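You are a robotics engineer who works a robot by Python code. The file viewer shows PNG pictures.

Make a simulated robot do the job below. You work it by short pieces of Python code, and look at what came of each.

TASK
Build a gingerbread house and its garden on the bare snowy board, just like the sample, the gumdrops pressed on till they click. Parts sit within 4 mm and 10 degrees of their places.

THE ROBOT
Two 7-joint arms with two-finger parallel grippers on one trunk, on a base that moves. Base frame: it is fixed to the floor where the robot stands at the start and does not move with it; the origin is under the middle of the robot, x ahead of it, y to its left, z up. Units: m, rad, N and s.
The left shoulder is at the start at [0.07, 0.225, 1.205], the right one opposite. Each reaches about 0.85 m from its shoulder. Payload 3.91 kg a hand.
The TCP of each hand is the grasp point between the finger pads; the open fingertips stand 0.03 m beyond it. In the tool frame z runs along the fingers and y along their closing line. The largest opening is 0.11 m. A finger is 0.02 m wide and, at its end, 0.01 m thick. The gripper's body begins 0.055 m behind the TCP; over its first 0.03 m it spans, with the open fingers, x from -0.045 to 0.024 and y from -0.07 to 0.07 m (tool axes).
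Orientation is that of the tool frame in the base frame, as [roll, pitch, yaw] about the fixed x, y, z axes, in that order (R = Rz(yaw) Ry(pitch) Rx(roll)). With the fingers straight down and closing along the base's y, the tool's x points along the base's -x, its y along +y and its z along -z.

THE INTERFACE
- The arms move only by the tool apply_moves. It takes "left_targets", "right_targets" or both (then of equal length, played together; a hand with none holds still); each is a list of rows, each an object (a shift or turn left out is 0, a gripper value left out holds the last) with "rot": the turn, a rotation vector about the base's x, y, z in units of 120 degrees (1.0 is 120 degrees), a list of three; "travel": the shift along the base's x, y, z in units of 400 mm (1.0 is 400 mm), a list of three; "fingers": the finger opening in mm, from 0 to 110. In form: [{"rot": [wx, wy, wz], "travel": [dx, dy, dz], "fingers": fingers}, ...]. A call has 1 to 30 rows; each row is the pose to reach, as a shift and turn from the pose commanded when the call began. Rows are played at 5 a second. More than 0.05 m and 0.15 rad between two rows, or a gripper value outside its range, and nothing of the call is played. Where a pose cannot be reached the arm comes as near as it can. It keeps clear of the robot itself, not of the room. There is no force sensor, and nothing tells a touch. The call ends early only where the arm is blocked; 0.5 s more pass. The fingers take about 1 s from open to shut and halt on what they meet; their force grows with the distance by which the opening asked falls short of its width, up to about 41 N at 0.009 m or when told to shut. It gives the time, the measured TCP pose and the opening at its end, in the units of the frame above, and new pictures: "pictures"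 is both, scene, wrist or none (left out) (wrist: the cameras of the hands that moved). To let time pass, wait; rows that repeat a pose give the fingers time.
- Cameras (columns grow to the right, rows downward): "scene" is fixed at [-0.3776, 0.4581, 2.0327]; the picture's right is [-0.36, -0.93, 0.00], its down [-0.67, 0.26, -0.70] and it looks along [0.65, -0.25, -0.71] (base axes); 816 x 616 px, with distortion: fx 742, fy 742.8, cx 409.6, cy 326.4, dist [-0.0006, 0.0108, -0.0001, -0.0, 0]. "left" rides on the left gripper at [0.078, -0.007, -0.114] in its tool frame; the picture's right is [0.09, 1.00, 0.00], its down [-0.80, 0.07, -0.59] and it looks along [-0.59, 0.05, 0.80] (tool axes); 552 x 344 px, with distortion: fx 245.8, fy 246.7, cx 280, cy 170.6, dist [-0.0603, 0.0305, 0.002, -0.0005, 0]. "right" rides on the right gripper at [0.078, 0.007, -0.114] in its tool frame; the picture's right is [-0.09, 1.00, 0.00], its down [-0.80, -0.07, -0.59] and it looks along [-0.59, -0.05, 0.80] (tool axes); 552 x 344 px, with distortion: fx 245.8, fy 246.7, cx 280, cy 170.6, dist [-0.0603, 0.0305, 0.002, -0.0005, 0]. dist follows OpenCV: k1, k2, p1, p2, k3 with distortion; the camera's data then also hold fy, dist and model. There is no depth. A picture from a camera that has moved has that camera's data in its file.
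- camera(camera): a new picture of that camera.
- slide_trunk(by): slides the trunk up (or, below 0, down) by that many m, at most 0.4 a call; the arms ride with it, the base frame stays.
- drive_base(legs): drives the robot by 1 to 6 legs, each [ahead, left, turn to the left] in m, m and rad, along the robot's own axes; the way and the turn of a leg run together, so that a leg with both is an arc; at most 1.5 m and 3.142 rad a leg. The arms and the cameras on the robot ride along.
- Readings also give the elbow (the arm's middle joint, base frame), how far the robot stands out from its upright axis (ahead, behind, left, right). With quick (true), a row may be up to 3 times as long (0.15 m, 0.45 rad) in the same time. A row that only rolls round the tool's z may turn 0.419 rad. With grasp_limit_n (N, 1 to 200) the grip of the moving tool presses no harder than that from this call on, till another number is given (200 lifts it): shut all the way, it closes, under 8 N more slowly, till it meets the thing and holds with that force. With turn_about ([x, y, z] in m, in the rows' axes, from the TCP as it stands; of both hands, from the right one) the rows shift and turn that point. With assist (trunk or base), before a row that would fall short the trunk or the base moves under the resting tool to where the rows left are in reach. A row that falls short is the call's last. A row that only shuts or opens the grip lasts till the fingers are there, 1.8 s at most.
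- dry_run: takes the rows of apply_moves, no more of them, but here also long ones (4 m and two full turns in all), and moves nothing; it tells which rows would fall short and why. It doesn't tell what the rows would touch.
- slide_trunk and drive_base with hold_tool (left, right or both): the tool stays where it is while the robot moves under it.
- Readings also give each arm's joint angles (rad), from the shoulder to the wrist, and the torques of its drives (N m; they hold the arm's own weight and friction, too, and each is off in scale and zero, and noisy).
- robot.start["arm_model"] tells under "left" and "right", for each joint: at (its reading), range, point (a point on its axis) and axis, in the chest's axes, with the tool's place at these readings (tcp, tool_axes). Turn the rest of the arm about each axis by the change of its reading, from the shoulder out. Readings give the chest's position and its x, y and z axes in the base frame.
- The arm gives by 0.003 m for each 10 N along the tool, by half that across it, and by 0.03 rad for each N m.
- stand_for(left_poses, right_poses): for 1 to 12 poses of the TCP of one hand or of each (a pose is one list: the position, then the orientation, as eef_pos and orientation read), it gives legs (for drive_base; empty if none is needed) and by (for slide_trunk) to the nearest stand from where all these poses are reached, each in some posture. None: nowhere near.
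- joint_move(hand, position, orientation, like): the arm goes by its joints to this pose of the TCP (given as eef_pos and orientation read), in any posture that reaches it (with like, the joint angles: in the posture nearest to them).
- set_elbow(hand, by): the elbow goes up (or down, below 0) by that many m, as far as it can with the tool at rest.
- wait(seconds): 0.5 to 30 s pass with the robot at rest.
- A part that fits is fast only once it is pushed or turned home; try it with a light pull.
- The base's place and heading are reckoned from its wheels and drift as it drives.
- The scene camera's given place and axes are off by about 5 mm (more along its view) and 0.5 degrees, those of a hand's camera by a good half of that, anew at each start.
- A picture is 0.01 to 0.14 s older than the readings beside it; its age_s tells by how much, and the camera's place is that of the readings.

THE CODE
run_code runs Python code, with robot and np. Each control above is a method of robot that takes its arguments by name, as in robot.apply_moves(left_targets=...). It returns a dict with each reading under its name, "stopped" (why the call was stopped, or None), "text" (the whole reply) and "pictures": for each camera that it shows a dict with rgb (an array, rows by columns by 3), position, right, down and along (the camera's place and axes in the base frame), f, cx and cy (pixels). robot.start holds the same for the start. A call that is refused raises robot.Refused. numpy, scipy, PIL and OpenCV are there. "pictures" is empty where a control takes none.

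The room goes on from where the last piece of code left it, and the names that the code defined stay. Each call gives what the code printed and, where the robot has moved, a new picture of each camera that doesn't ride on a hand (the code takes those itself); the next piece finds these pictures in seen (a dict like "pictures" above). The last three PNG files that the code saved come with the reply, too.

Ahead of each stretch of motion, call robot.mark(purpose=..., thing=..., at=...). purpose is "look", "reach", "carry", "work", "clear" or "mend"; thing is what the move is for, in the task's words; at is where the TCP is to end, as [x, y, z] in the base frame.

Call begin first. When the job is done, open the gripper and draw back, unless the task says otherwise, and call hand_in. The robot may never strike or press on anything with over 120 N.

Request:
begin()

```text
The code runs in /workdir/runs/start0.
t: 0.0
left_eef_pos: [0.5779, 0.2003, 1.1369]
left_orientation: [3.141, -0.001, -3.141]
left_width: 0.1102
left_joint angles: [2.304, 0.321, -2.29, 1.196, -1.461, 0.791, 2.232]
left_joint torques: [18.01, 0.53, 5.69, -4.79, 0.07, 0.0, -0.13]
left_elbow: [0.2936, 0.3052, 1.3912]
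right_eef_pos: [0.4143, -0.3017, 1.1251]
right_orientation: [3.14, 0.001, 3.141]
right_width: 0.11
right_joint angles: [-0.239, 2.367, 0.483, 2.014, -1.293, 0.735, 2.421]
right_joint torques: [10.45, 6.89, 5.79, -5.52, 0.06, 0.0, -0.01]
right_elbow: [0.1408, -0.4287, 1.4156]
trunk travel left (down, up): [-0.7, 0.24]
robot x, y, heading: [0.0005, 0.0023, -0.001]
stands out: [0.63, 0.265, 0.385, 0.51]
chest position: [0.0059, -0.0016, 1.2045]
chest axes: [[1.0, 0.0, -0.004], [0.0, 1.0, 0.0006], [0.004, -0.0006, 1.0]]
at 0 s; pictures: scene
```

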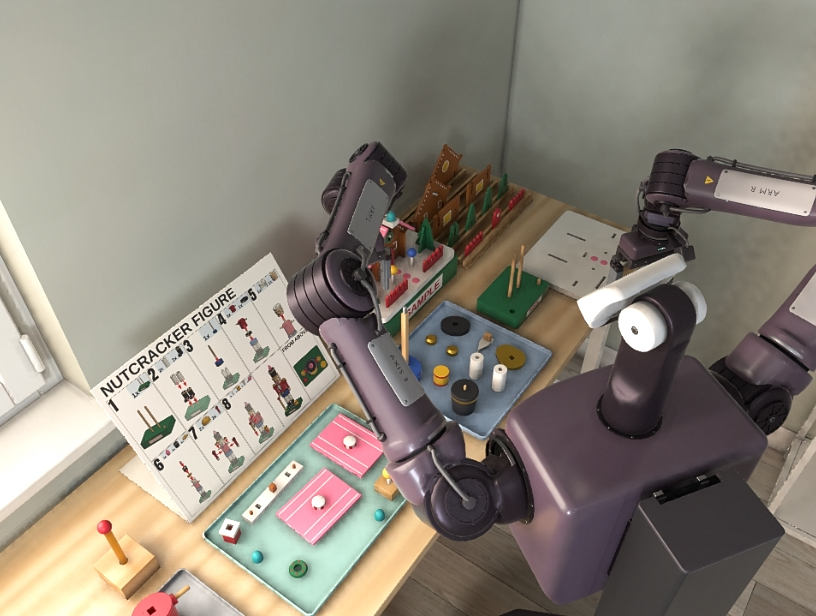

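```python
from PIL import Image
import cv2, json
print({k:v for k,v in robot.start.items() if k not in('pictures','text')})
def save(p,name,scale=1,crop=None):
    a=p['rgb'] if isinstance(p,dict) else p
    if crop: a=a[crop[1]:crop[3],crop[0]:crop[2]]
    im=Image.fromarray(a.astype(np.uint8))
    if scale!=1: im=im.resize((int(im.width*scale),int(im.height*scale)),Image.LANCZOS)
    im.save(name)
P={}
for c in ['scene','left','right']:
    r=robot.camera(camera=c); P[c]=r['pictures'][c]
    print({k:v for k,v in P[c].items() if k!='rgb'})
save(P['scene'],'s.png',4,(360,120,660,350))
save(P['left'],'l.png',2.5); save(P['right'],'r.png',2.5)
```

```text
{'stopped': None, 't': 0.0, 'left_eef_pos': [0.5779, 0.2003, 1.1369], 'left_orientation': [3.141, -0.001, -3.141], 'left_width': 0.1102, 'left_joint angles': [2.304, 0.321, -2.29, 1.196, -1.461, 0.791, 2.232], 'left_joint torques': [18.01, 0.53, 5.69, -4.79, 0.07, 0.0, -0.13], 'left_elbow': [0.2936, 0.3052, 1.3912], 'right_eef_pos': [0.4143, -0.3017, 1.1251], 'right_orientation': [3.14, 0.001, 3.141], 'right_width': 0.11, 'right_joint angles': [-0.239, 2.367, 0.483, 2.014, -1.293, 0.735, 2.421], 'right_joint torques': [10.45, 6.89, 5.79, -5.52, 0.06, 0.0, -0.01], 'right_elbow': [0.1408, -0.4287, 1.4156], 'trunk travel left (down, up)': [-0.7, 0.24], 'robot x, y, heading': [0.0005, 0.0023, -0.001], 'stands out': [0.63, 0.265, 0.385, 0.51], 'chest position': [0.0059, -0.0016, 1.2045], 'chest axes': [[1.0, 0.0, -0.004], [0.0, 1.0, 0.0006], [0.004, -0.0006, 1.0]], 'arm_model': {'left': {'at': [2.30436, 0.32044, -2.29022, 1.19573, -1.46067, 0.79133, 2.2321], 'range': [[-1.15192, 2.96706], [-0.40143, 2.56563], [-2.56563, 2.56563], [0.03491, 2.51327], [-1.46608, 1.46608], [-2.00713, 2.00713], [-3.00197, 3.00197]], 'point': [[0.0651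, 0.1558, 0.0004], [0.0651, 0.2258, 0.0003], [0.1284, 0.2541, 0.0577], [0.2882, 0.3061, 0.1852], [0.5341, 0.1607, 0.1791], [0.5673, 0.2028, 0.1266], [0.5676, 0.2028, 0.0716]], 'axis': [[0.0, -1.0, 0.0006], [-0.6726, 0.0005, 0.74], [-0.7024, -0.3153, -0.6381], [0.3523, 0.625, -0.6966], [-0.427, -0.555, -0.7139], [-0.7891, 0.6142, -0.0056], [-0.0067, 0.0005, 1.0]], 'slides': [False, False, False, False, False, False, False], 'tcp': [0.5685, 0.2027, -0.0634], 'tool_axes': [[-1.0, 0.0001, -0.0067], [0.0001, 1.0, -0.0005], [0.0067, -0.0005, -1.0]]}, 'right': {'at': [-0.23859, 2.36579, 0.48398, 2.01394, -1.29294, 0.73566, 2.42025], 'range': [[-1.15192, 2.96706], [-0.40143, 2.56563], [-2.56563, 2.56563], [0.03491, 2.51327], [-1.46608, 1.46608], [-2.00713, 2.00713], [-3.00197, 3.00197]], 'point': [[0.0651, -0.1542, 0.0006], [0.0651, -0.2242, 0.0006], [0.0801, -0.2872, 0.0631], [0.1337, -0.4275, 0.2113], [0.3656, -0.2662, 0.1684], [0.4038, -0.2995, 0.1131], [0.4042, -0.2995, 0.0581]], 'axis': [[0.0, -1.0, 0.0006], [-0.9726, 0.0002, 0.2325], [0.166, -0.6998, 0.6948], [-0.3085, 0.6324, 0.7106], [0.5516, -0.4897, 0.6753], [0.6607, 0.7507, 0.0047], [0.0074, -0.0002, -1.0]], 'slides': [False, False, False, False, False, False, False], 'tcp': [0.4052, -0.2995, -0.0769], 'tool_axes': [[-1.0, 0.0003, -0.0074], [0.0003, 1.0, -0.0002], [0.0074, -0.0002, -1.0]]}}}
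{'position': array([-0.3776,  0.4581,  2.0327]), 'right': array([-0.3597, -0.9331,  0.    ]), 'down': array([-0.6664,  0.2569, -0.6999]), 'along': array([ 0.6531, -0.2518, -0.7142]), 'f': 742.0, 'cx': 409.6, 'cy': 326.4, 'fy': 742.8, 'dist': array([-0.0006,  0.0108, -0.0001, -0.    ,  0.    ]), 'model': 'radial', 'age_s': 0.112}
{'position': array([0.5001, 0.1953, 1.2503]), 'right': array([-0.0859,  0.9963,  0.0012]), 'down': array([0.8021, 0.0685, 0.5933]), 'along': array([ 0.591 ,  0.0519, -0.8051]), 'f': 245.8, 'cx': 280.0, 'cy': 170.6, 'fy': 246.7, 'dist': array([-0.0603,  0.0305,  0.002 , -0.0005,  0.    ]), 'model': 'radial', 'age_s': 0.118}
{'position': array([ 0.3358, -0.2925,  1.2374]), 'right': array([0.0877, 0.9962, 0.0012]), 'down': array([ 0.8014, -0.0712,  0.5939]), 'along': array([ 0.5916, -0.0511, -0.8045]), 'f': 245.8, 'cx': 280.0, 'cy': 170.6, 'fy': 246.7, 'dist': array([-0.0603,  0.0305,  0.002 , -0.0005,  0.    ]), 'model': 'radial', 'age_s': 0.102}
at 0 s; pictures: s.png, l.png, r.png
```

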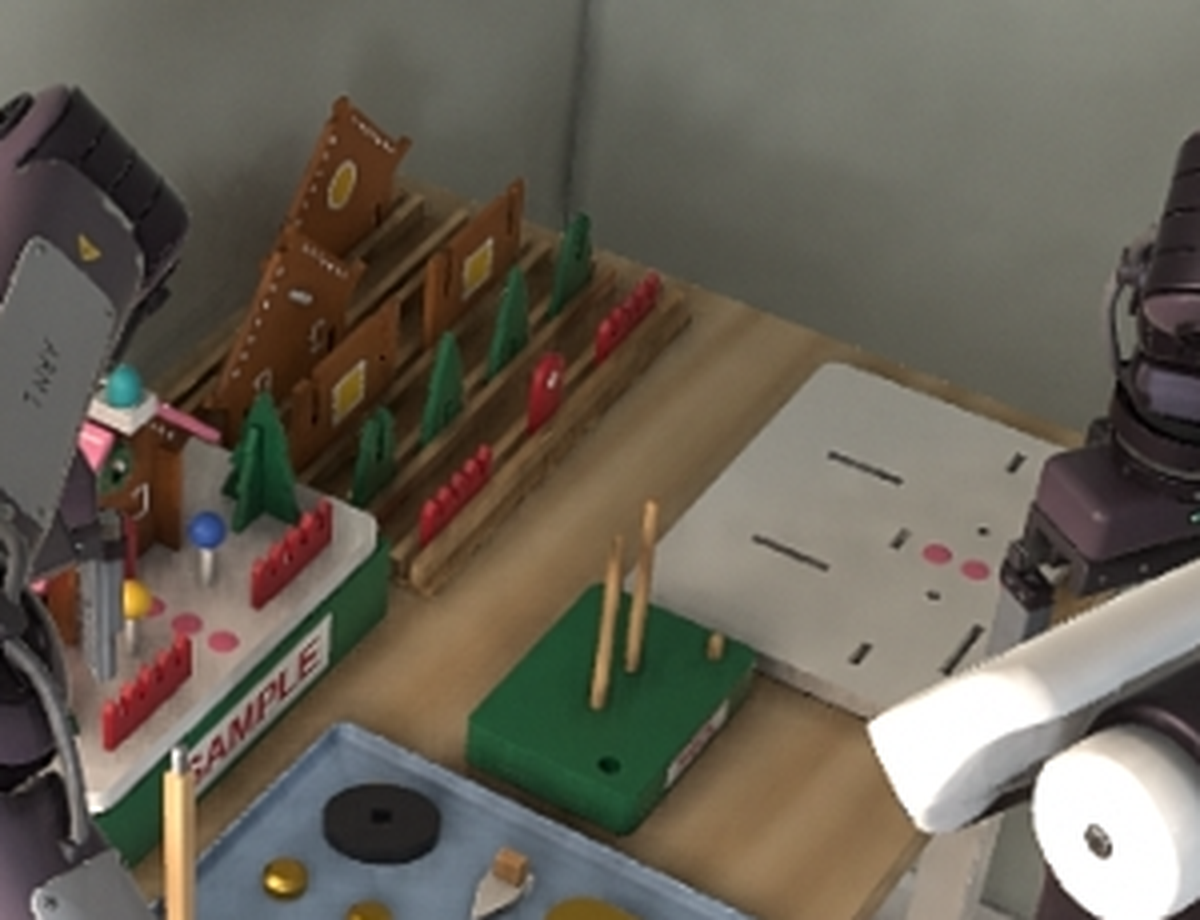

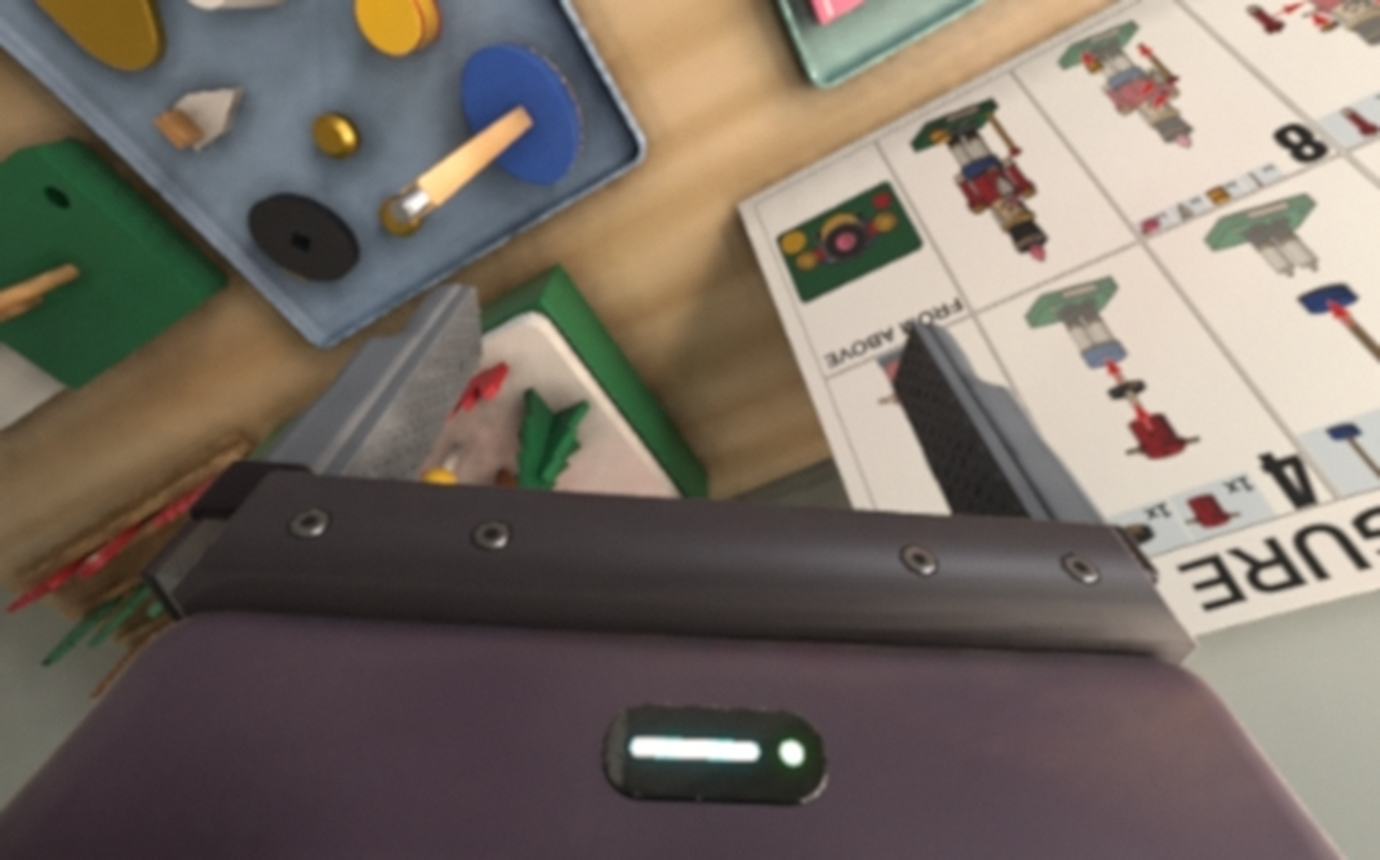

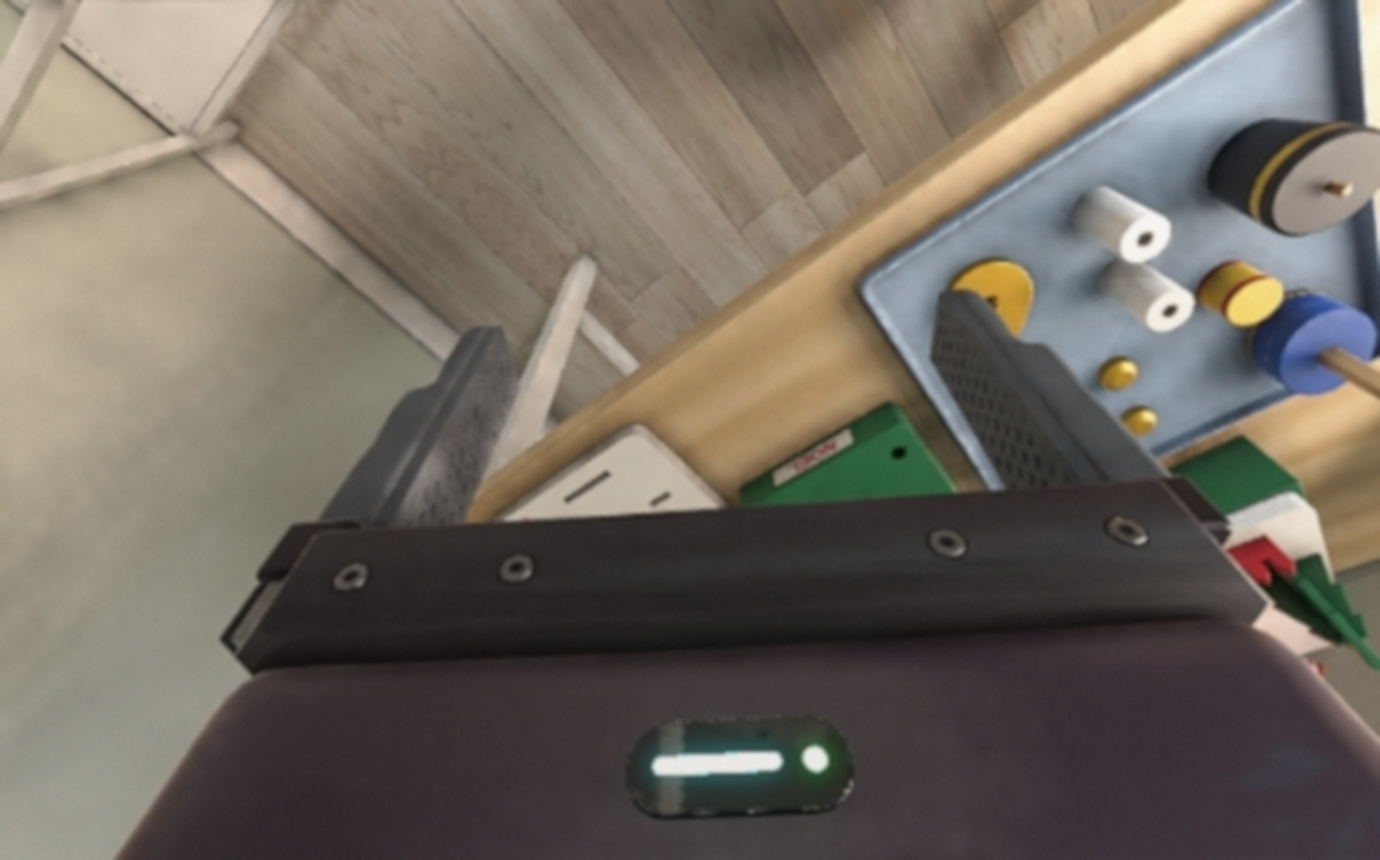

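```python
save(P['scene'],'s1.png',4,(80,380,440,616))
save(P['scene'],'s2.png',6,(360,130,560,330))
save(P['scene'],'s3.png',2)
def Kd(p): return np.array([[p['f'],0,p['cx']],[0,p['fy'],p['cy']],[0,0,1.]]), np.array(p['dist'],float)
def Rcam(p):
    M=np.stack([p['right'],p['down'],p['along']],1)
    u,s,vt=np.linalg.svd(M); return u@vt
def ray(p,uv):
    K,d=Kd(p)
    n=cv2.undistortPointsIter(np.array([[uv]],float),K,d,None,None,(3,50,1e-9))[0,0]
    v=Rcam(p)@np.array([n[0],n[1],1.]); return np.array(p['position']),v/np.linalg.norm(v)
def onz(p,uv,z):
    o,v=ray(p,uv); return o+v*(z-o[2])/v[2]
def proj(p,X):
    K,d=Kd(p); X=np.atleast_2d(np.array(X,float))
    Xc=(X-p['position'])@Rcam(p)
    return cv2.projectPoints(Xc,np.zeros(3),np.zeros(3),K,d)[0][:,0]
def tri(obs):
    A=np.zeros((3,3));b=np.zeros(3)
    rs=[ray(p,uv) for p,uv in obs]
    for o,v in rs:
        M=np.eye(3)-np.outer(v,v);A+=M;b+=M@o
    X=np.linalg.solve(A,b)
    return X,[round(float(np.linalg.norm(np.cross(X-o,v)))*1000,1) for o,v in rs]
np.set_printoptions(precision=4,suppress=True,linewidth=150)
S,L,R=P['scene'],P['left'],P['right']
print('green hole',tri([(S,(360+609/4,120+765/4)),(L,(57/2.5,197/2.5)),(R,(898/2.5,452/2.5))]))
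print('gold',tri([(S,(360+285/4,120+878/4)),(R,(1139/2.5,420/2.5))]))
print('black',tri([(S,(360+381/4,120+817/4)),(L,(300/2.5,241/2.5))]))
print('slot',tri([(S,(360+861/4,120+654/4)),(R,(660/2.5,498/2.5))]))
```

```text
green hole (array([ 0.6308, -0.1721,  0.8874]), [1.5, 0.9, 1.4])
gold (array([0.6323, 0.0182, 0.8676]), [1.3, 1.3])
black (array([ 0.6527, -0.0464,  0.8732]), [0.1, 0.1])
slot (array([ 0.6653, -0.3527,  0.8817]), [1.0, 1.0])
at 0 s; pictures: s1.png, s2.png, s3.png
```

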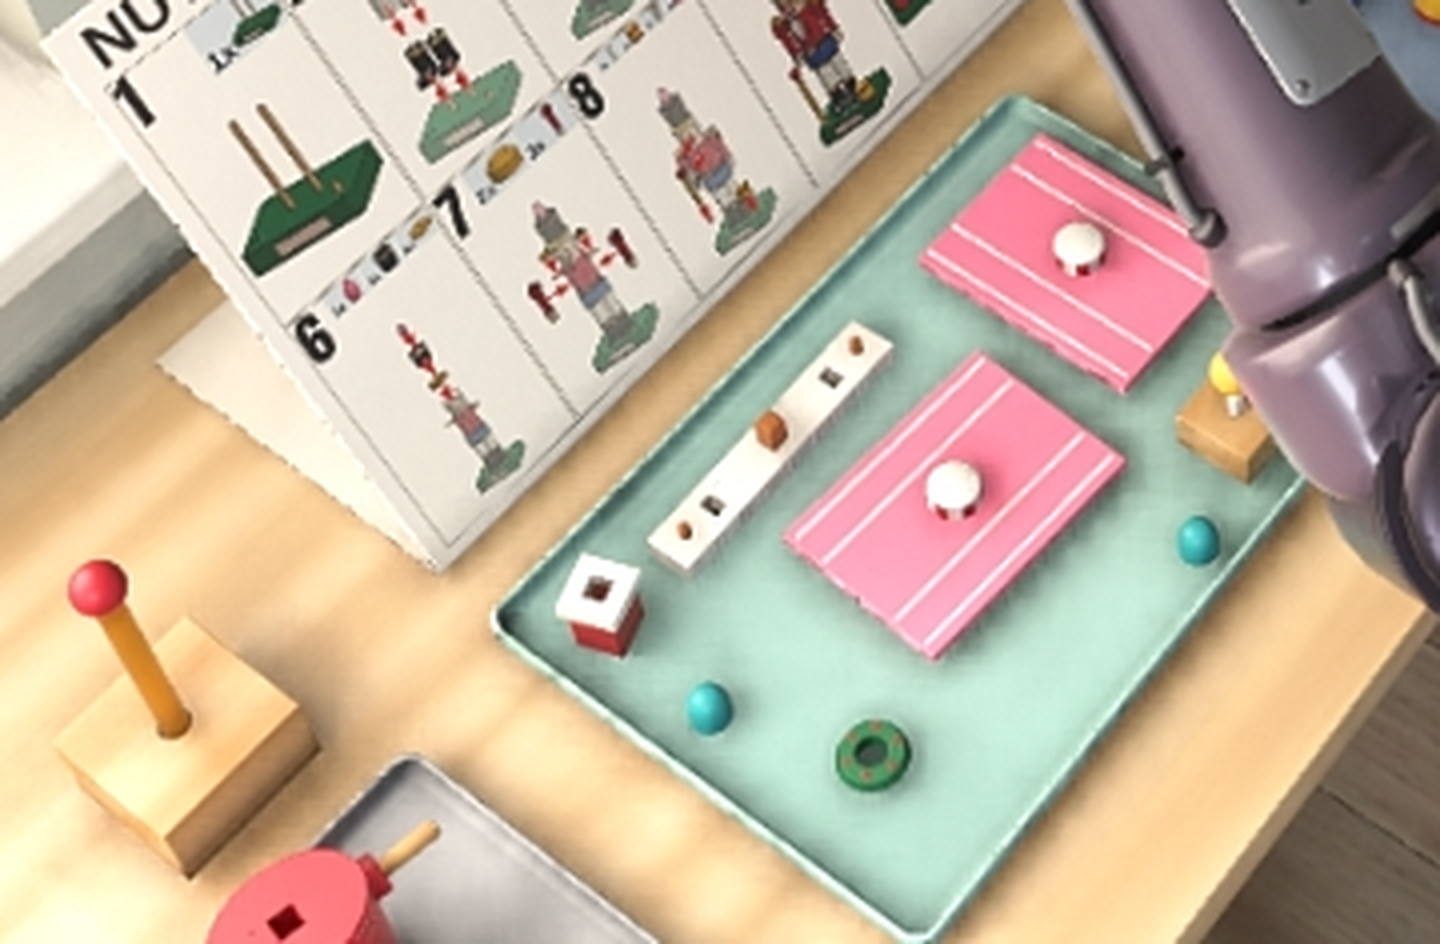

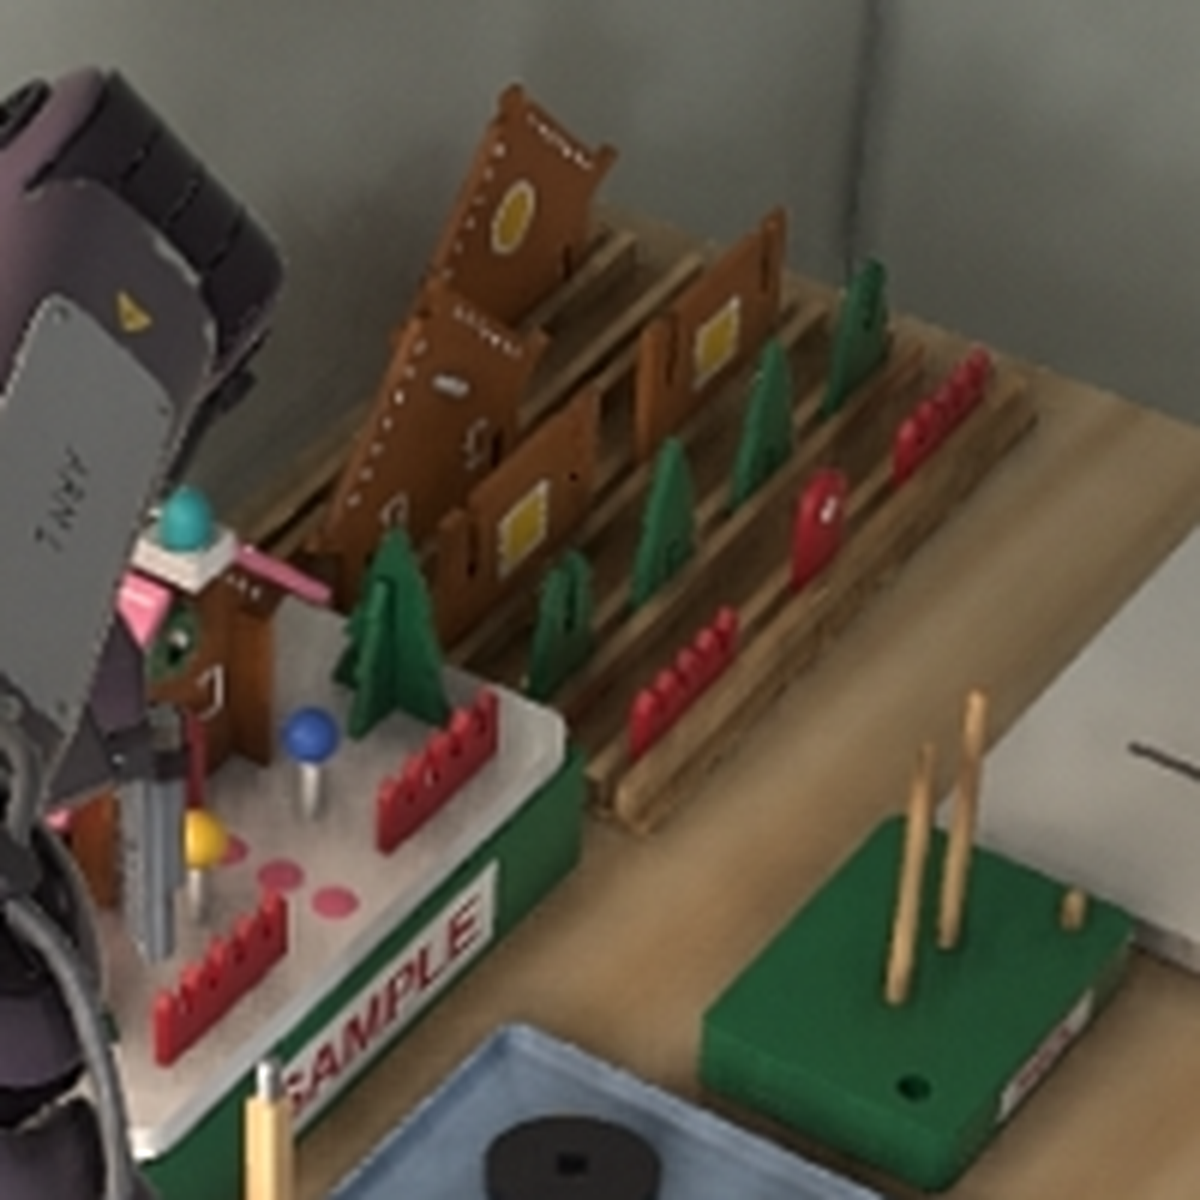

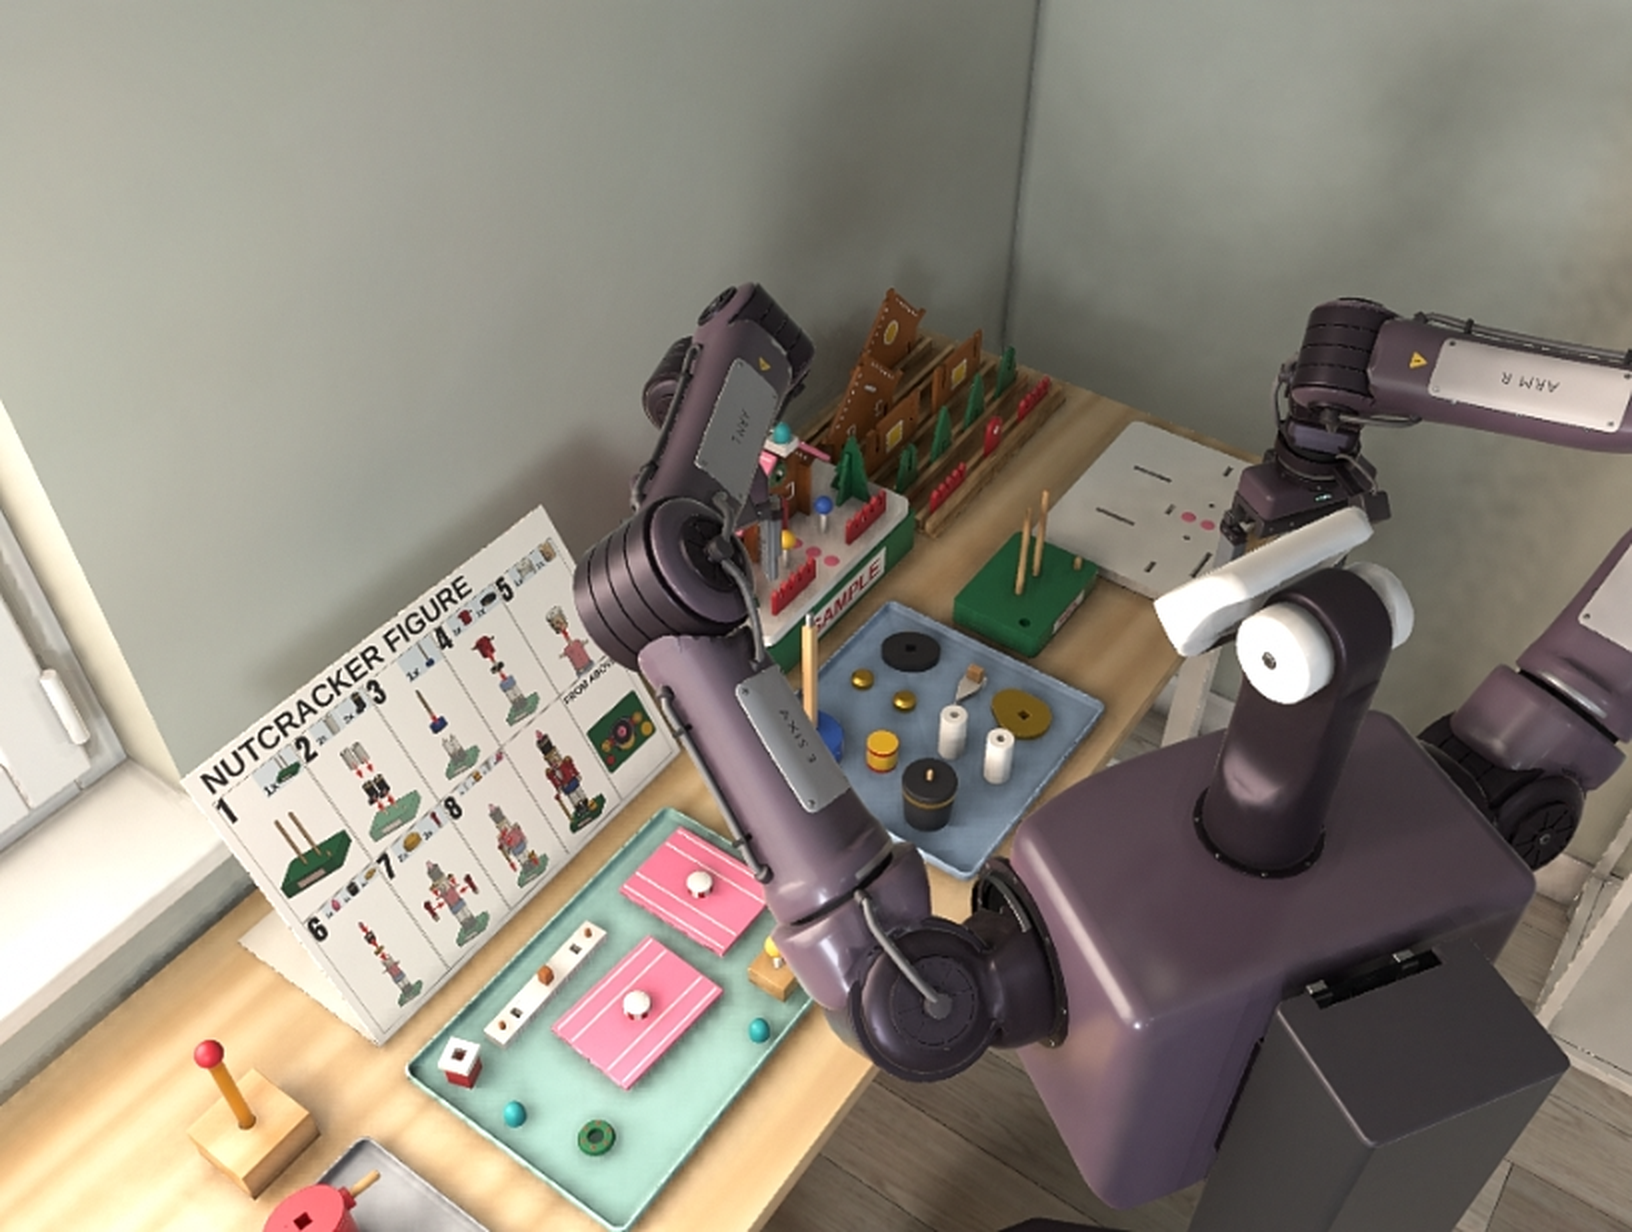

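```python
def rect(p,z,org,ex,ey,w,h,res,grid=None):
    # picture right = ex, up = ey
    ex=np.array(ex,float);ey=np.array(ey,float);org=np.array(org,float)
    nx,ny=int(w/res),int(h/res)
    gx,gy=np.meshgrid((np.arange(nx)-nx/2)*res,(ny/2-np.arange(ny))*res)
    X=org[None,None]+gx[...,None]*ex+gy[...,None]*ey
    Xc=(X.reshape(-1,3)-p['position'])@Rcam(p)
    K,d=Kd(p)
    x=Xc[:,0]/Xc[:,2];y=Xc[:,1]/Xc[:,2];r2=x*x+y*y
    k=1+d[0]*r2+d[1]*r2*r2
    xd=x*k+2*d[2]*x*y+d[3]*(r2+2*x*x); yd=y*k+d[2]*(r2+2*y*y)+2*d[3]*x*y
    u=(K[0,0]*xd+K[0,2]).reshape(ny,nx).astype(np.float32);v=(K[1,1]*yd+K[1,2]).reshape(ny,nx).astype(np.float32)
    u[(Xc[:,2]<=0).reshape(ny,nx)]=-10
    return cv2.remap(p['rgb'],u,v,cv2.INTER_CUBIC)
im=rect(S,0,[0.5,0.1,0.862],[0,-1,0],[1,0,0],1.8,1.4,0.00125).copy()
for x in np.arange(-0.1,1.21,0.1):
    r=int((0.5+0.7-x)/0.00125); cv2.line(im,(0,r),(1440,r),(255,255,0),1); cv2.putText(im,'%.1f'%x,(0,r),0,0.5,(255,0,0),2)
for y in np.arange(-0.8,1.0,0.1):
    c=int((0.1+0.9-y)/0.00125); cv2.line(im,(c,0),(c,1120),(255,255,0),1); cv2.putText(im,'%.1f'%y,(c,15),0,0.5,(255,0,0),2)
save(im,'top.png')
```

```text
at 0 s; pictures: top.png
```

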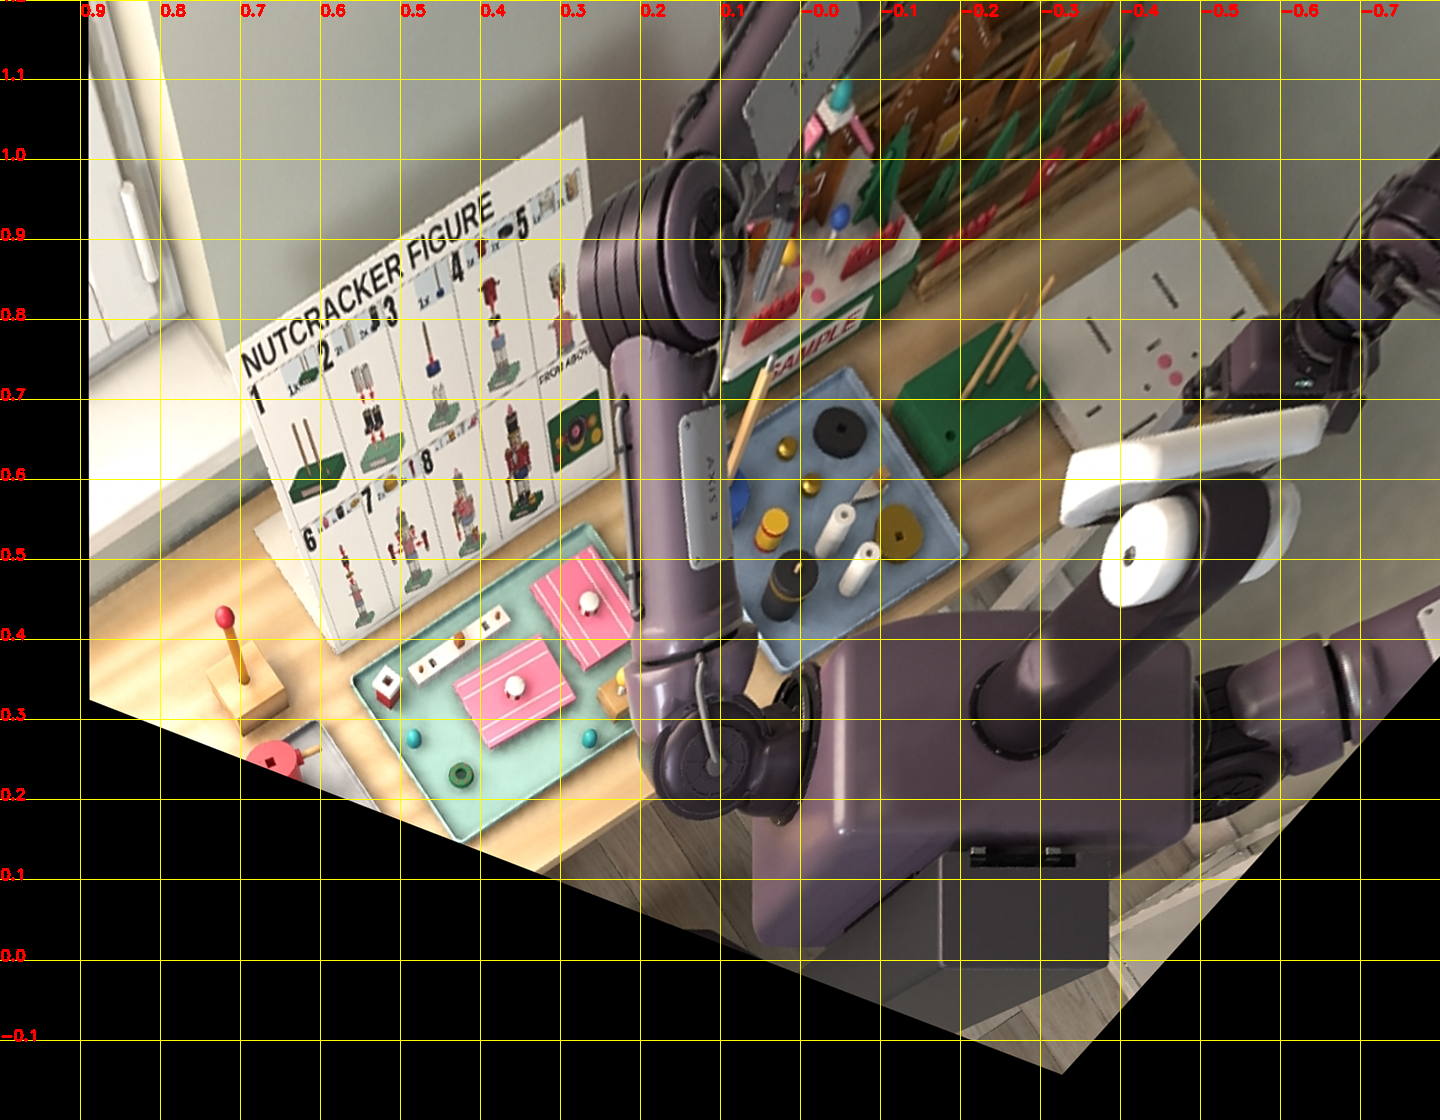

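```python
import time
# table front edge
a=onz(S,(385,612),0.86); b=onz(S,(583,338),0.86); print(a,b)
c=onz(R,(480/2.5,490/2.5),0.86); d=onz(R,(1170/2.5,2/2.5),0.86); print(c,d,np.degrees(np.arctan2(*(d-c)[1::-1])))
TH=np.radians(33.7)
N_=np.array([np.cos(TH),np.sin(TH),0]);L_=np.array([-np.sin(TH),np.cos(TH),0]);Z_=np.array([0,0,1.])
def T(X): X=np.array(X); return np.stack([X@N_,X@L_,X[...,2]],-1)
def W(n,l,z): return n*N_+l*L_+z*Z_
print(T(np.array([a,b,c,d])))
def gridpic(p,z,n0,l0,w,h,res,step=0.1):
    im=rect(p,0,W(n0,l0,z),-L_,N_,w,h,res).copy()
    for x in np.arange(np.ceil((n0-h/2)/step)*step,n0+h/2,step):
        r=int(round((n0+h/2-x)/res)); cv2.line(im,(0,r),(im.shape[1],r),(255,255,0),1); cv2.putText(im,'%.2f'%x,(0,r),0,0.5,(255,0,0),2)
    for y in np.arange(np.ceil((l0-w/2)/step)*step,l0+w/2,step):
        c=int(round((l0+w/2-y)/res)); cv2.line(im,(c,0),(c,im.shape[0]),(255,255,0),1); cv2.putText(im,'%.2f'%y,(c,15),0,0.5,(255,0,0),2)
    return im
save(gridpic(R,0,0.1,-0.3,2.0,1.8,0.0018),'a.png')
save(gridpic(S,0,0.1,-0.3,2.0,1.8,0.0018),'b.png')
save(gridpic(S,0.862,0.5,-0.3,1.6,0.9,0.0011),'c.png')
```

```text
[0.1099 0.3125 0.86  ] [ 0.5258 -0.2952  0.86  ]
[ 0.6621 -0.5045  0.86  ] [ 0.3631 -0.0502  0.86  ] 123.35610662511556
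[[ 0.2648  0.199   0.86  ]
 [ 0.2736 -0.5373  0.86  ]
 [ 0.271  -0.7871  0.86  ]
 [ 0.2742 -0.2433  0.86  ]]
at 0 s; pictures: a.png, b.png, c.png
```

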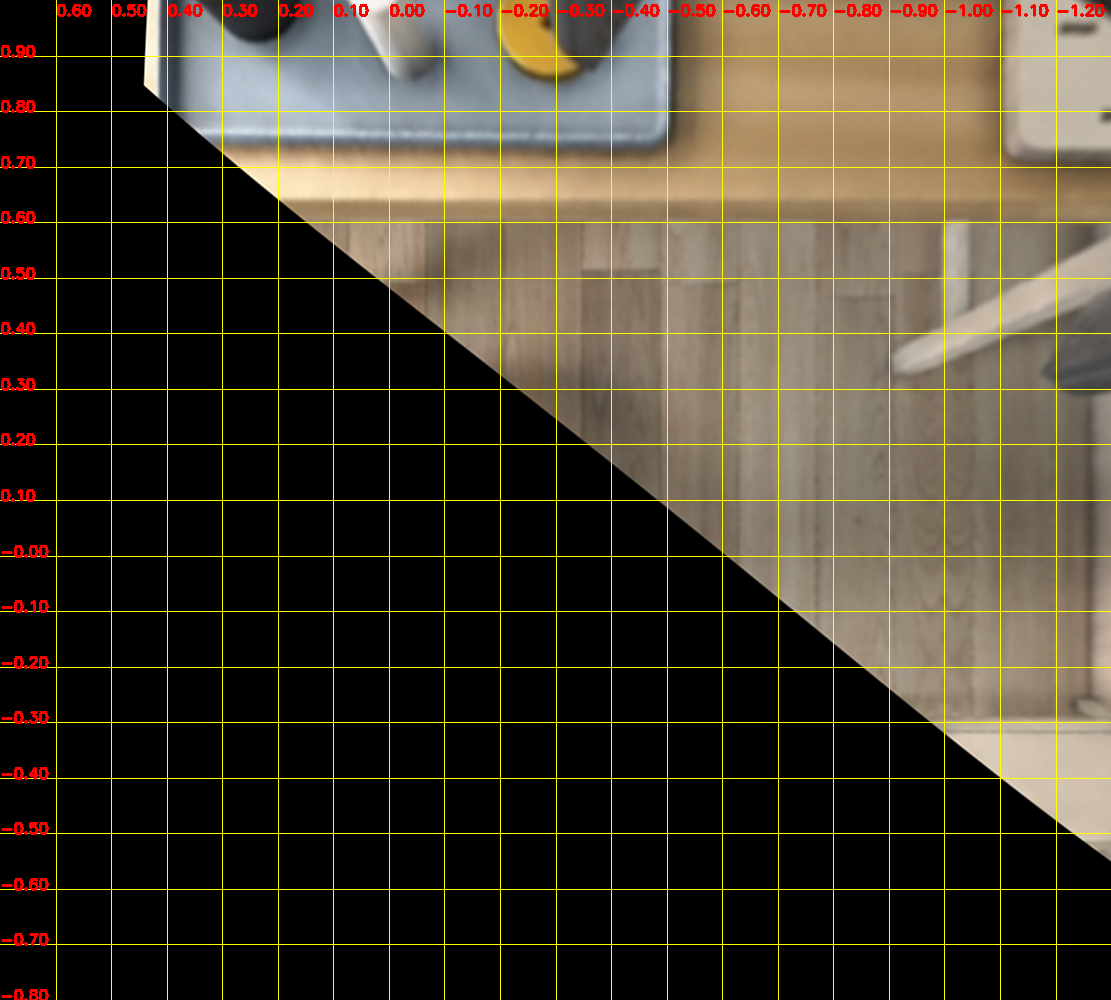

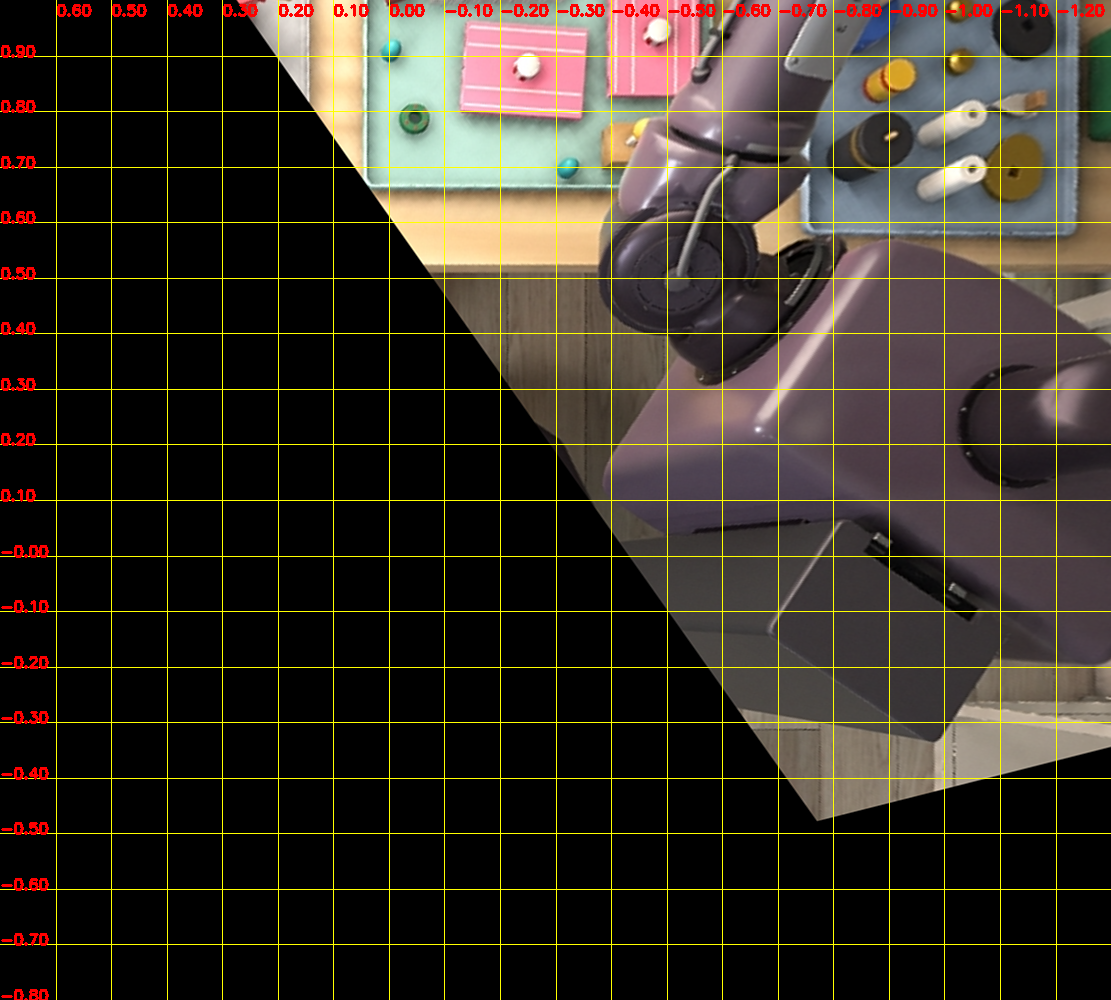

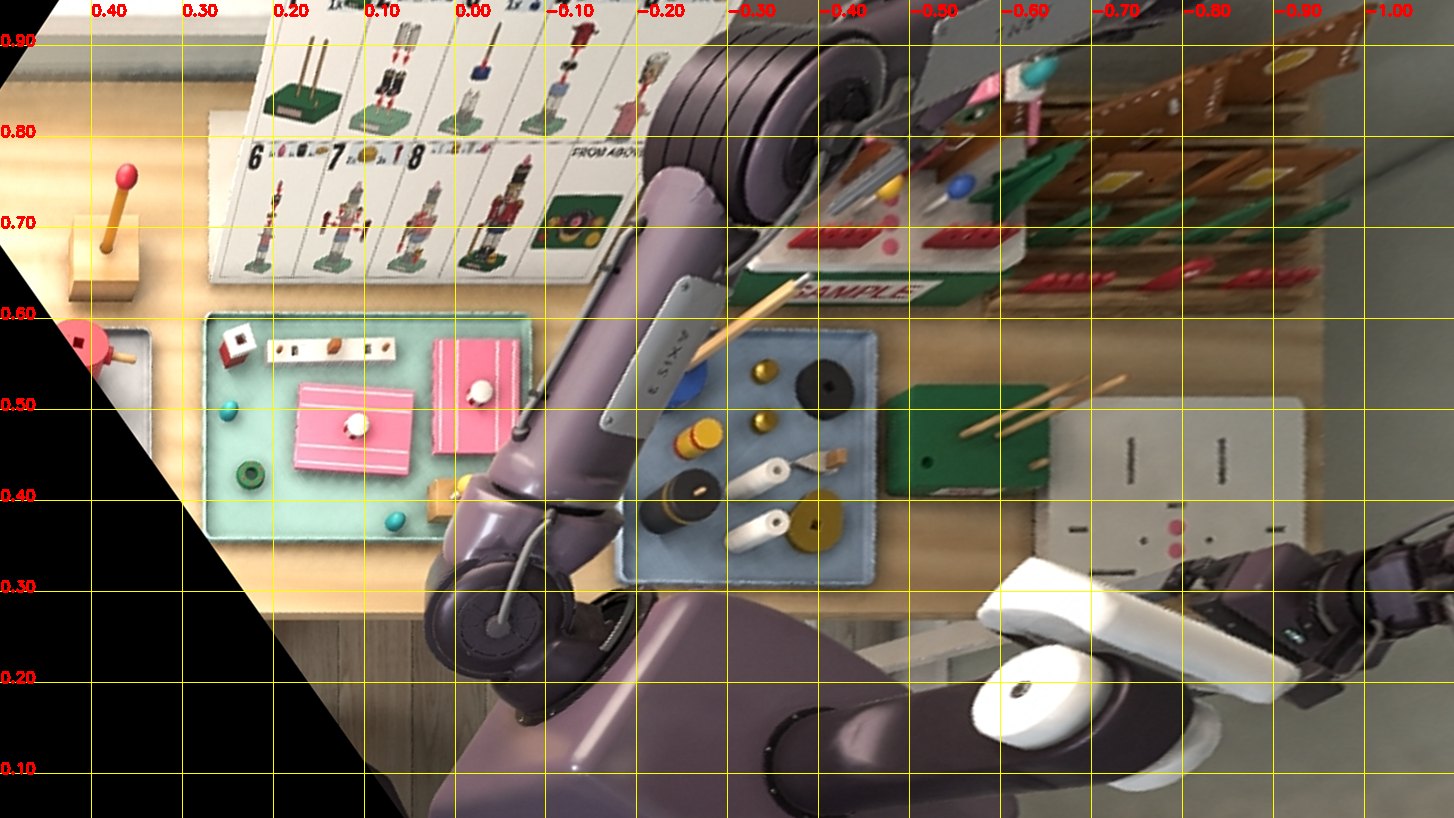

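```python
from scipy.optimize import least_squares
from scipy.spatial.transform import Rotation as Rot
def sym(uvL,uvR):
    f=lambda x: np.r_[proj(S,[x[0],x[1],x[2]])[0]-uvL,proj(S,[x[0],-x[1],x[2]])[0]-uvR]
    s=least_squares(f,[0,0.1,1.2]); return s.x,s.fun
print('back top',sym(np.array([570,512]),np.array([766,440])))
print('front top',sym(np.array([510,415]),np.array([700,357])))
print('column top back',sym(np.array([686,572]),np.array([784,530])))
print('column top front',sym(np.array([639,502]),np.array([735,470])))
o,v=ray(S,(558,603))
for y in (0.06,0.08,0.1,0.12): print('bottom corner',o+v*(y-o[1])/v[1])
o,v=ray(S,(522,520))
for y in (0.08,0.1,0.12,0.14): print('side edge',o+v*(y-o[1])/v[1])
# rack items: assume l from base positions
for nm,uv in dict(f1a=(636,757),f1b=(738,650),door=(797,590),f2=(897,482),t1=(533,695),t2=(637,608),t3=(735,508),t4=(828,412),w2=(645,460),rail=(630,810)).items():
    print(nm,T(onz(S,(360+uv[0]/6,130+uv[1]/6),0.885)))
print('corner',T(onz(S,(507,175),0.86)), T(onz(S,(520,0),1.5)))
print('shelf',T(onz(S,(757,520),0.0)),T(onz(S,(780,530),0.0)), T(onz(R,(235/2.5,130/2.5),0)))
save(S,'a.png',5,(680,380,816,616))
```

```text
back top (array([-0.038,  0.135,  1.295]), array([-0.1113, -0.3057,  0.1199,  0.3305]))
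front top (array([0.102 , 0.1399, 1.301 ]), array([ 0.3899,  1.2185, -0.4195, -1.3118]))
column top back (array([-0.1472,  0.0633,  1.3074]), array([-0.4185, -1.0357,  0.4341,  1.0779]))
column top front (array([-0.063 ,  0.0638,  1.3084]), array([ 0.5684,  1.5336, -0.5893, -1.5928]))
bottom corner [0.0093 0.06   0.9003]
bottom corner [-0.0102  0.08    0.9572]
bottom corner [-0.0296  0.1     1.0141]
bottom corner [-0.049  0.12   1.071]
side edge [0.115  0.08   0.9933]
side edge [0.0889 0.1    1.0483]
side edge [0.0628 0.12   1.1032]
side edge [0.0368 0.14   1.1582]
f1a [ 0.6139 -0.5975  0.885 ]
f1b [ 0.6158 -0.6786  0.885 ]
door [ 0.6163 -0.7264  0.885 ]
f2 [ 0.6193 -0.8147  0.885 ]
t1 [ 0.6685 -0.6062  0.885 ]
t2 [ 0.6641 -0.678   0.885 ]
t3 [ 0.6663 -0.7594  0.885 ]
t4 [ 0.6689 -0.8412  0.885 ]
w2 [ 0.7154 -0.766   0.885 ]
rail [ 0.5987 -0.5689  0.885 ]
corner [ 0.7204 -0.9819  0.86  ] [ 0.5464 -0.6061  1.5   ]
shelf [-0.2547 -0.973   0.    ] [-0.3217 -0.9792  0.    ] [-0.2608 -1.2485  0.    ]
at 0 s; pictures: a.png
```

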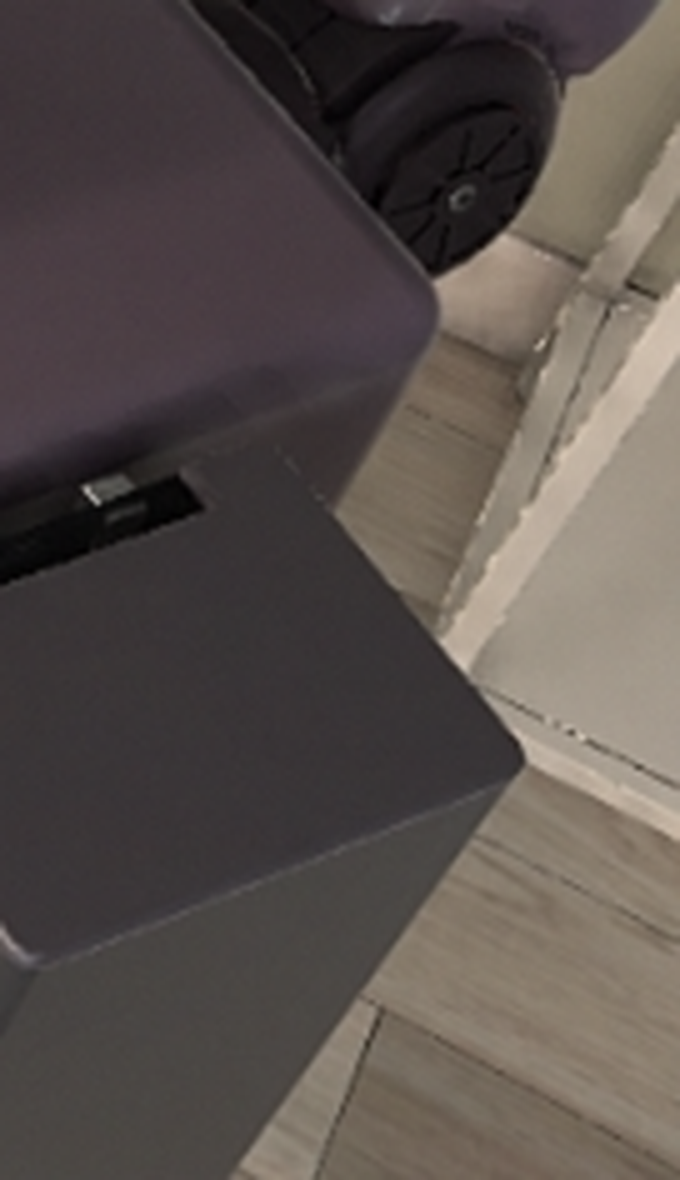

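```python
AM=robot.start['arm_model']
def rod(a,t):
    K=np.array([[0,-a[2],a[1]],[a[2],0,-a[0]],[-a[1],a[0],0]]); return np.eye(3)+np.sin(t)*K+(1-np.cos(t))*K@K
MD={}
for h in AM:
    m=AM[h]; ax=np.array(m['axis']); ax/=np.linalg.norm(ax,axis=1)[:,None]
    R0=np.array(m['tool_axes']).T; u,s,vt=np.linalg.svd(R0)
    MD[h]=dict(at=np.array(m['at']),rg=np.array(m['range']),pt=np.array(m['point']),ax=ax,tcp=np.array(m['tcp']),R=u@vt)
def fk(h,q,full=False):
    m=MD[h];Rr=np.eye(3);t=np.zeros(3);ps=[];As=[]
    for i in range(7):
        ps.append(Rr@m['pt'][i]+t);As.append(Rr@m['ax'][i])
        Ri=rod(m['ax'][i],q[i]-m['at'][i]); t=t+Rr@(m['pt'][i]-Ri@m['pt'][i]); Rr=Rr@Ri
    p=Rr@m['tcp']+t
    if full: return p,Rr@m['R'],np.array(ps),np.array(As)
    return p,Rr@m['R']
def ik(h,p,Rm,q0,it=60,mg=0.03):
    m=MD[h];q=np.array(q0,float);lo=m['rg'][:,0]+mg;hi=m['rg'][:,1]-mg
    for k in range(it):
        pp,RR,ps,As=fk(h,q,True)
        e=np.r_[p-pp,0.25*Rot.from_matrix(Rm@RR.T).as_rotvec()]
        if np.linalg.norm(e)<2e-4: return q,True
        J=np.vstack([np.cross(As,pp-ps).T,0.25*As.T])
        dq=J.T@np.linalg.solve(J@J.T+1e-4*np.eye(6),e)
        blk=((q<=lo+1e-9)&(dq<0))|((q>=hi-1e-9)&(dq>0))
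        if blk.any():
            J[:,blk]=0; dq=J.T@np.linalg.solve(J@J.T+1e-4*np.eye(6),e)
        s=np.abs(dq).max()
        if s>0.4: dq*=0.4/s
        q=np.clip(q+dq,lo,hi)
    return q,False
def Rz(a): return rod(np.array([0,0,1.]),a)
RD=np.diag([-1.,1,-1])
def Rdown(deg): return Rz(TH+np.radians(deg))@RD   # 0: camera toward the robot, closing along l ; +90: camera on the right ; -90: camera on the left
def inchest(stand,p,Rm):
    n,l,hd,z=stand; Rb=Rz(TH+np.radians(hd)); o=W(n,l,z)+Rb@np.array([0.006,0,0])
    return Rb.T@(p-o),Rb.T@Rm
rng=np.random.default_rng(0)
def reach(h,stand,p,Rm,tries=3):
    pc,Rc=inchest(stand,p,Rm); m=MD[h]
    for k in range(tries):
        q0=m['at'] if k==0 else np.clip(m['at']+rng.normal(0,0.7,7),m['rg'][:,0],m['rg'][:,1])
        q,ok=ik(h,pc,Rc,q0)
        if ok: return q
    return None
pts=[(0.775,-0.66,0.99),(0.775,-0.83,0.99),(0.775,-0.83,1.1),(0.72,-0.83,0.93),(0.667,-0.88,0.92),(0.615,-0.86,0.90),(0.42,-0.765,0.95),(0.42,-0.765,1.12),(0.31,-0.68,0.91),(0.31,-0.85,0.91),(0.36,-0.66,0.93),(0.36,-0.87,0.93)]
for h,stand in [('right',(0.14,-0.55,0,1.2)),('right',(0.14,-0.55,0,1.28)),('right',(0.12,-0.55,15,1.25)),('right',(0.10,-0.55,25,1.25)),('right',(0.12,-0.45,20,1.25)),('left',(0.12,-0.62,-45,1.25))]:
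    print(h,stand)
    for yaw in (-90,0,90):
        print('  ',yaw,''.join('.X'[reach(h,stand,W(*p),Rdown(yaw)) is None] for p in pts))
```

```text
right (0.14, -0.55, 0, 1.2)
   -90 XXXX..XXXXXX
   0 X.XX..XXXXXX
   90 XXXX..XXXXXX
right (0.14, -0.55, 0, 1.28)
   -90 XXXXXXXXXXXX
   0 XXX....XXXXX
   90 XXXXX..XXXXX
right (0.12, -0.55, 15, 1.25)
   -90 XXX.XXXXXXXX
   0 X.....XXXXXX
   90 X.....XXXXXX
right (0.1, -0.55, 25, 1.25)
   -90 XXX..XXXXXXX
   0 ......XXXXXX
   90 ......XXXXXX
right (0.12, -0.45, 20, 1.25)
   -90 XXXXXXXXXXXX
   0 ......XXX.X.
   90 ......XXX.X.
left (0.12, -0.62, -45, 1.25)
   -90 ........X.X.
   0 ....XXXXXXXX
   90 .X......X.X.
at 0 s; pictures: none, as the robot has not moved
```

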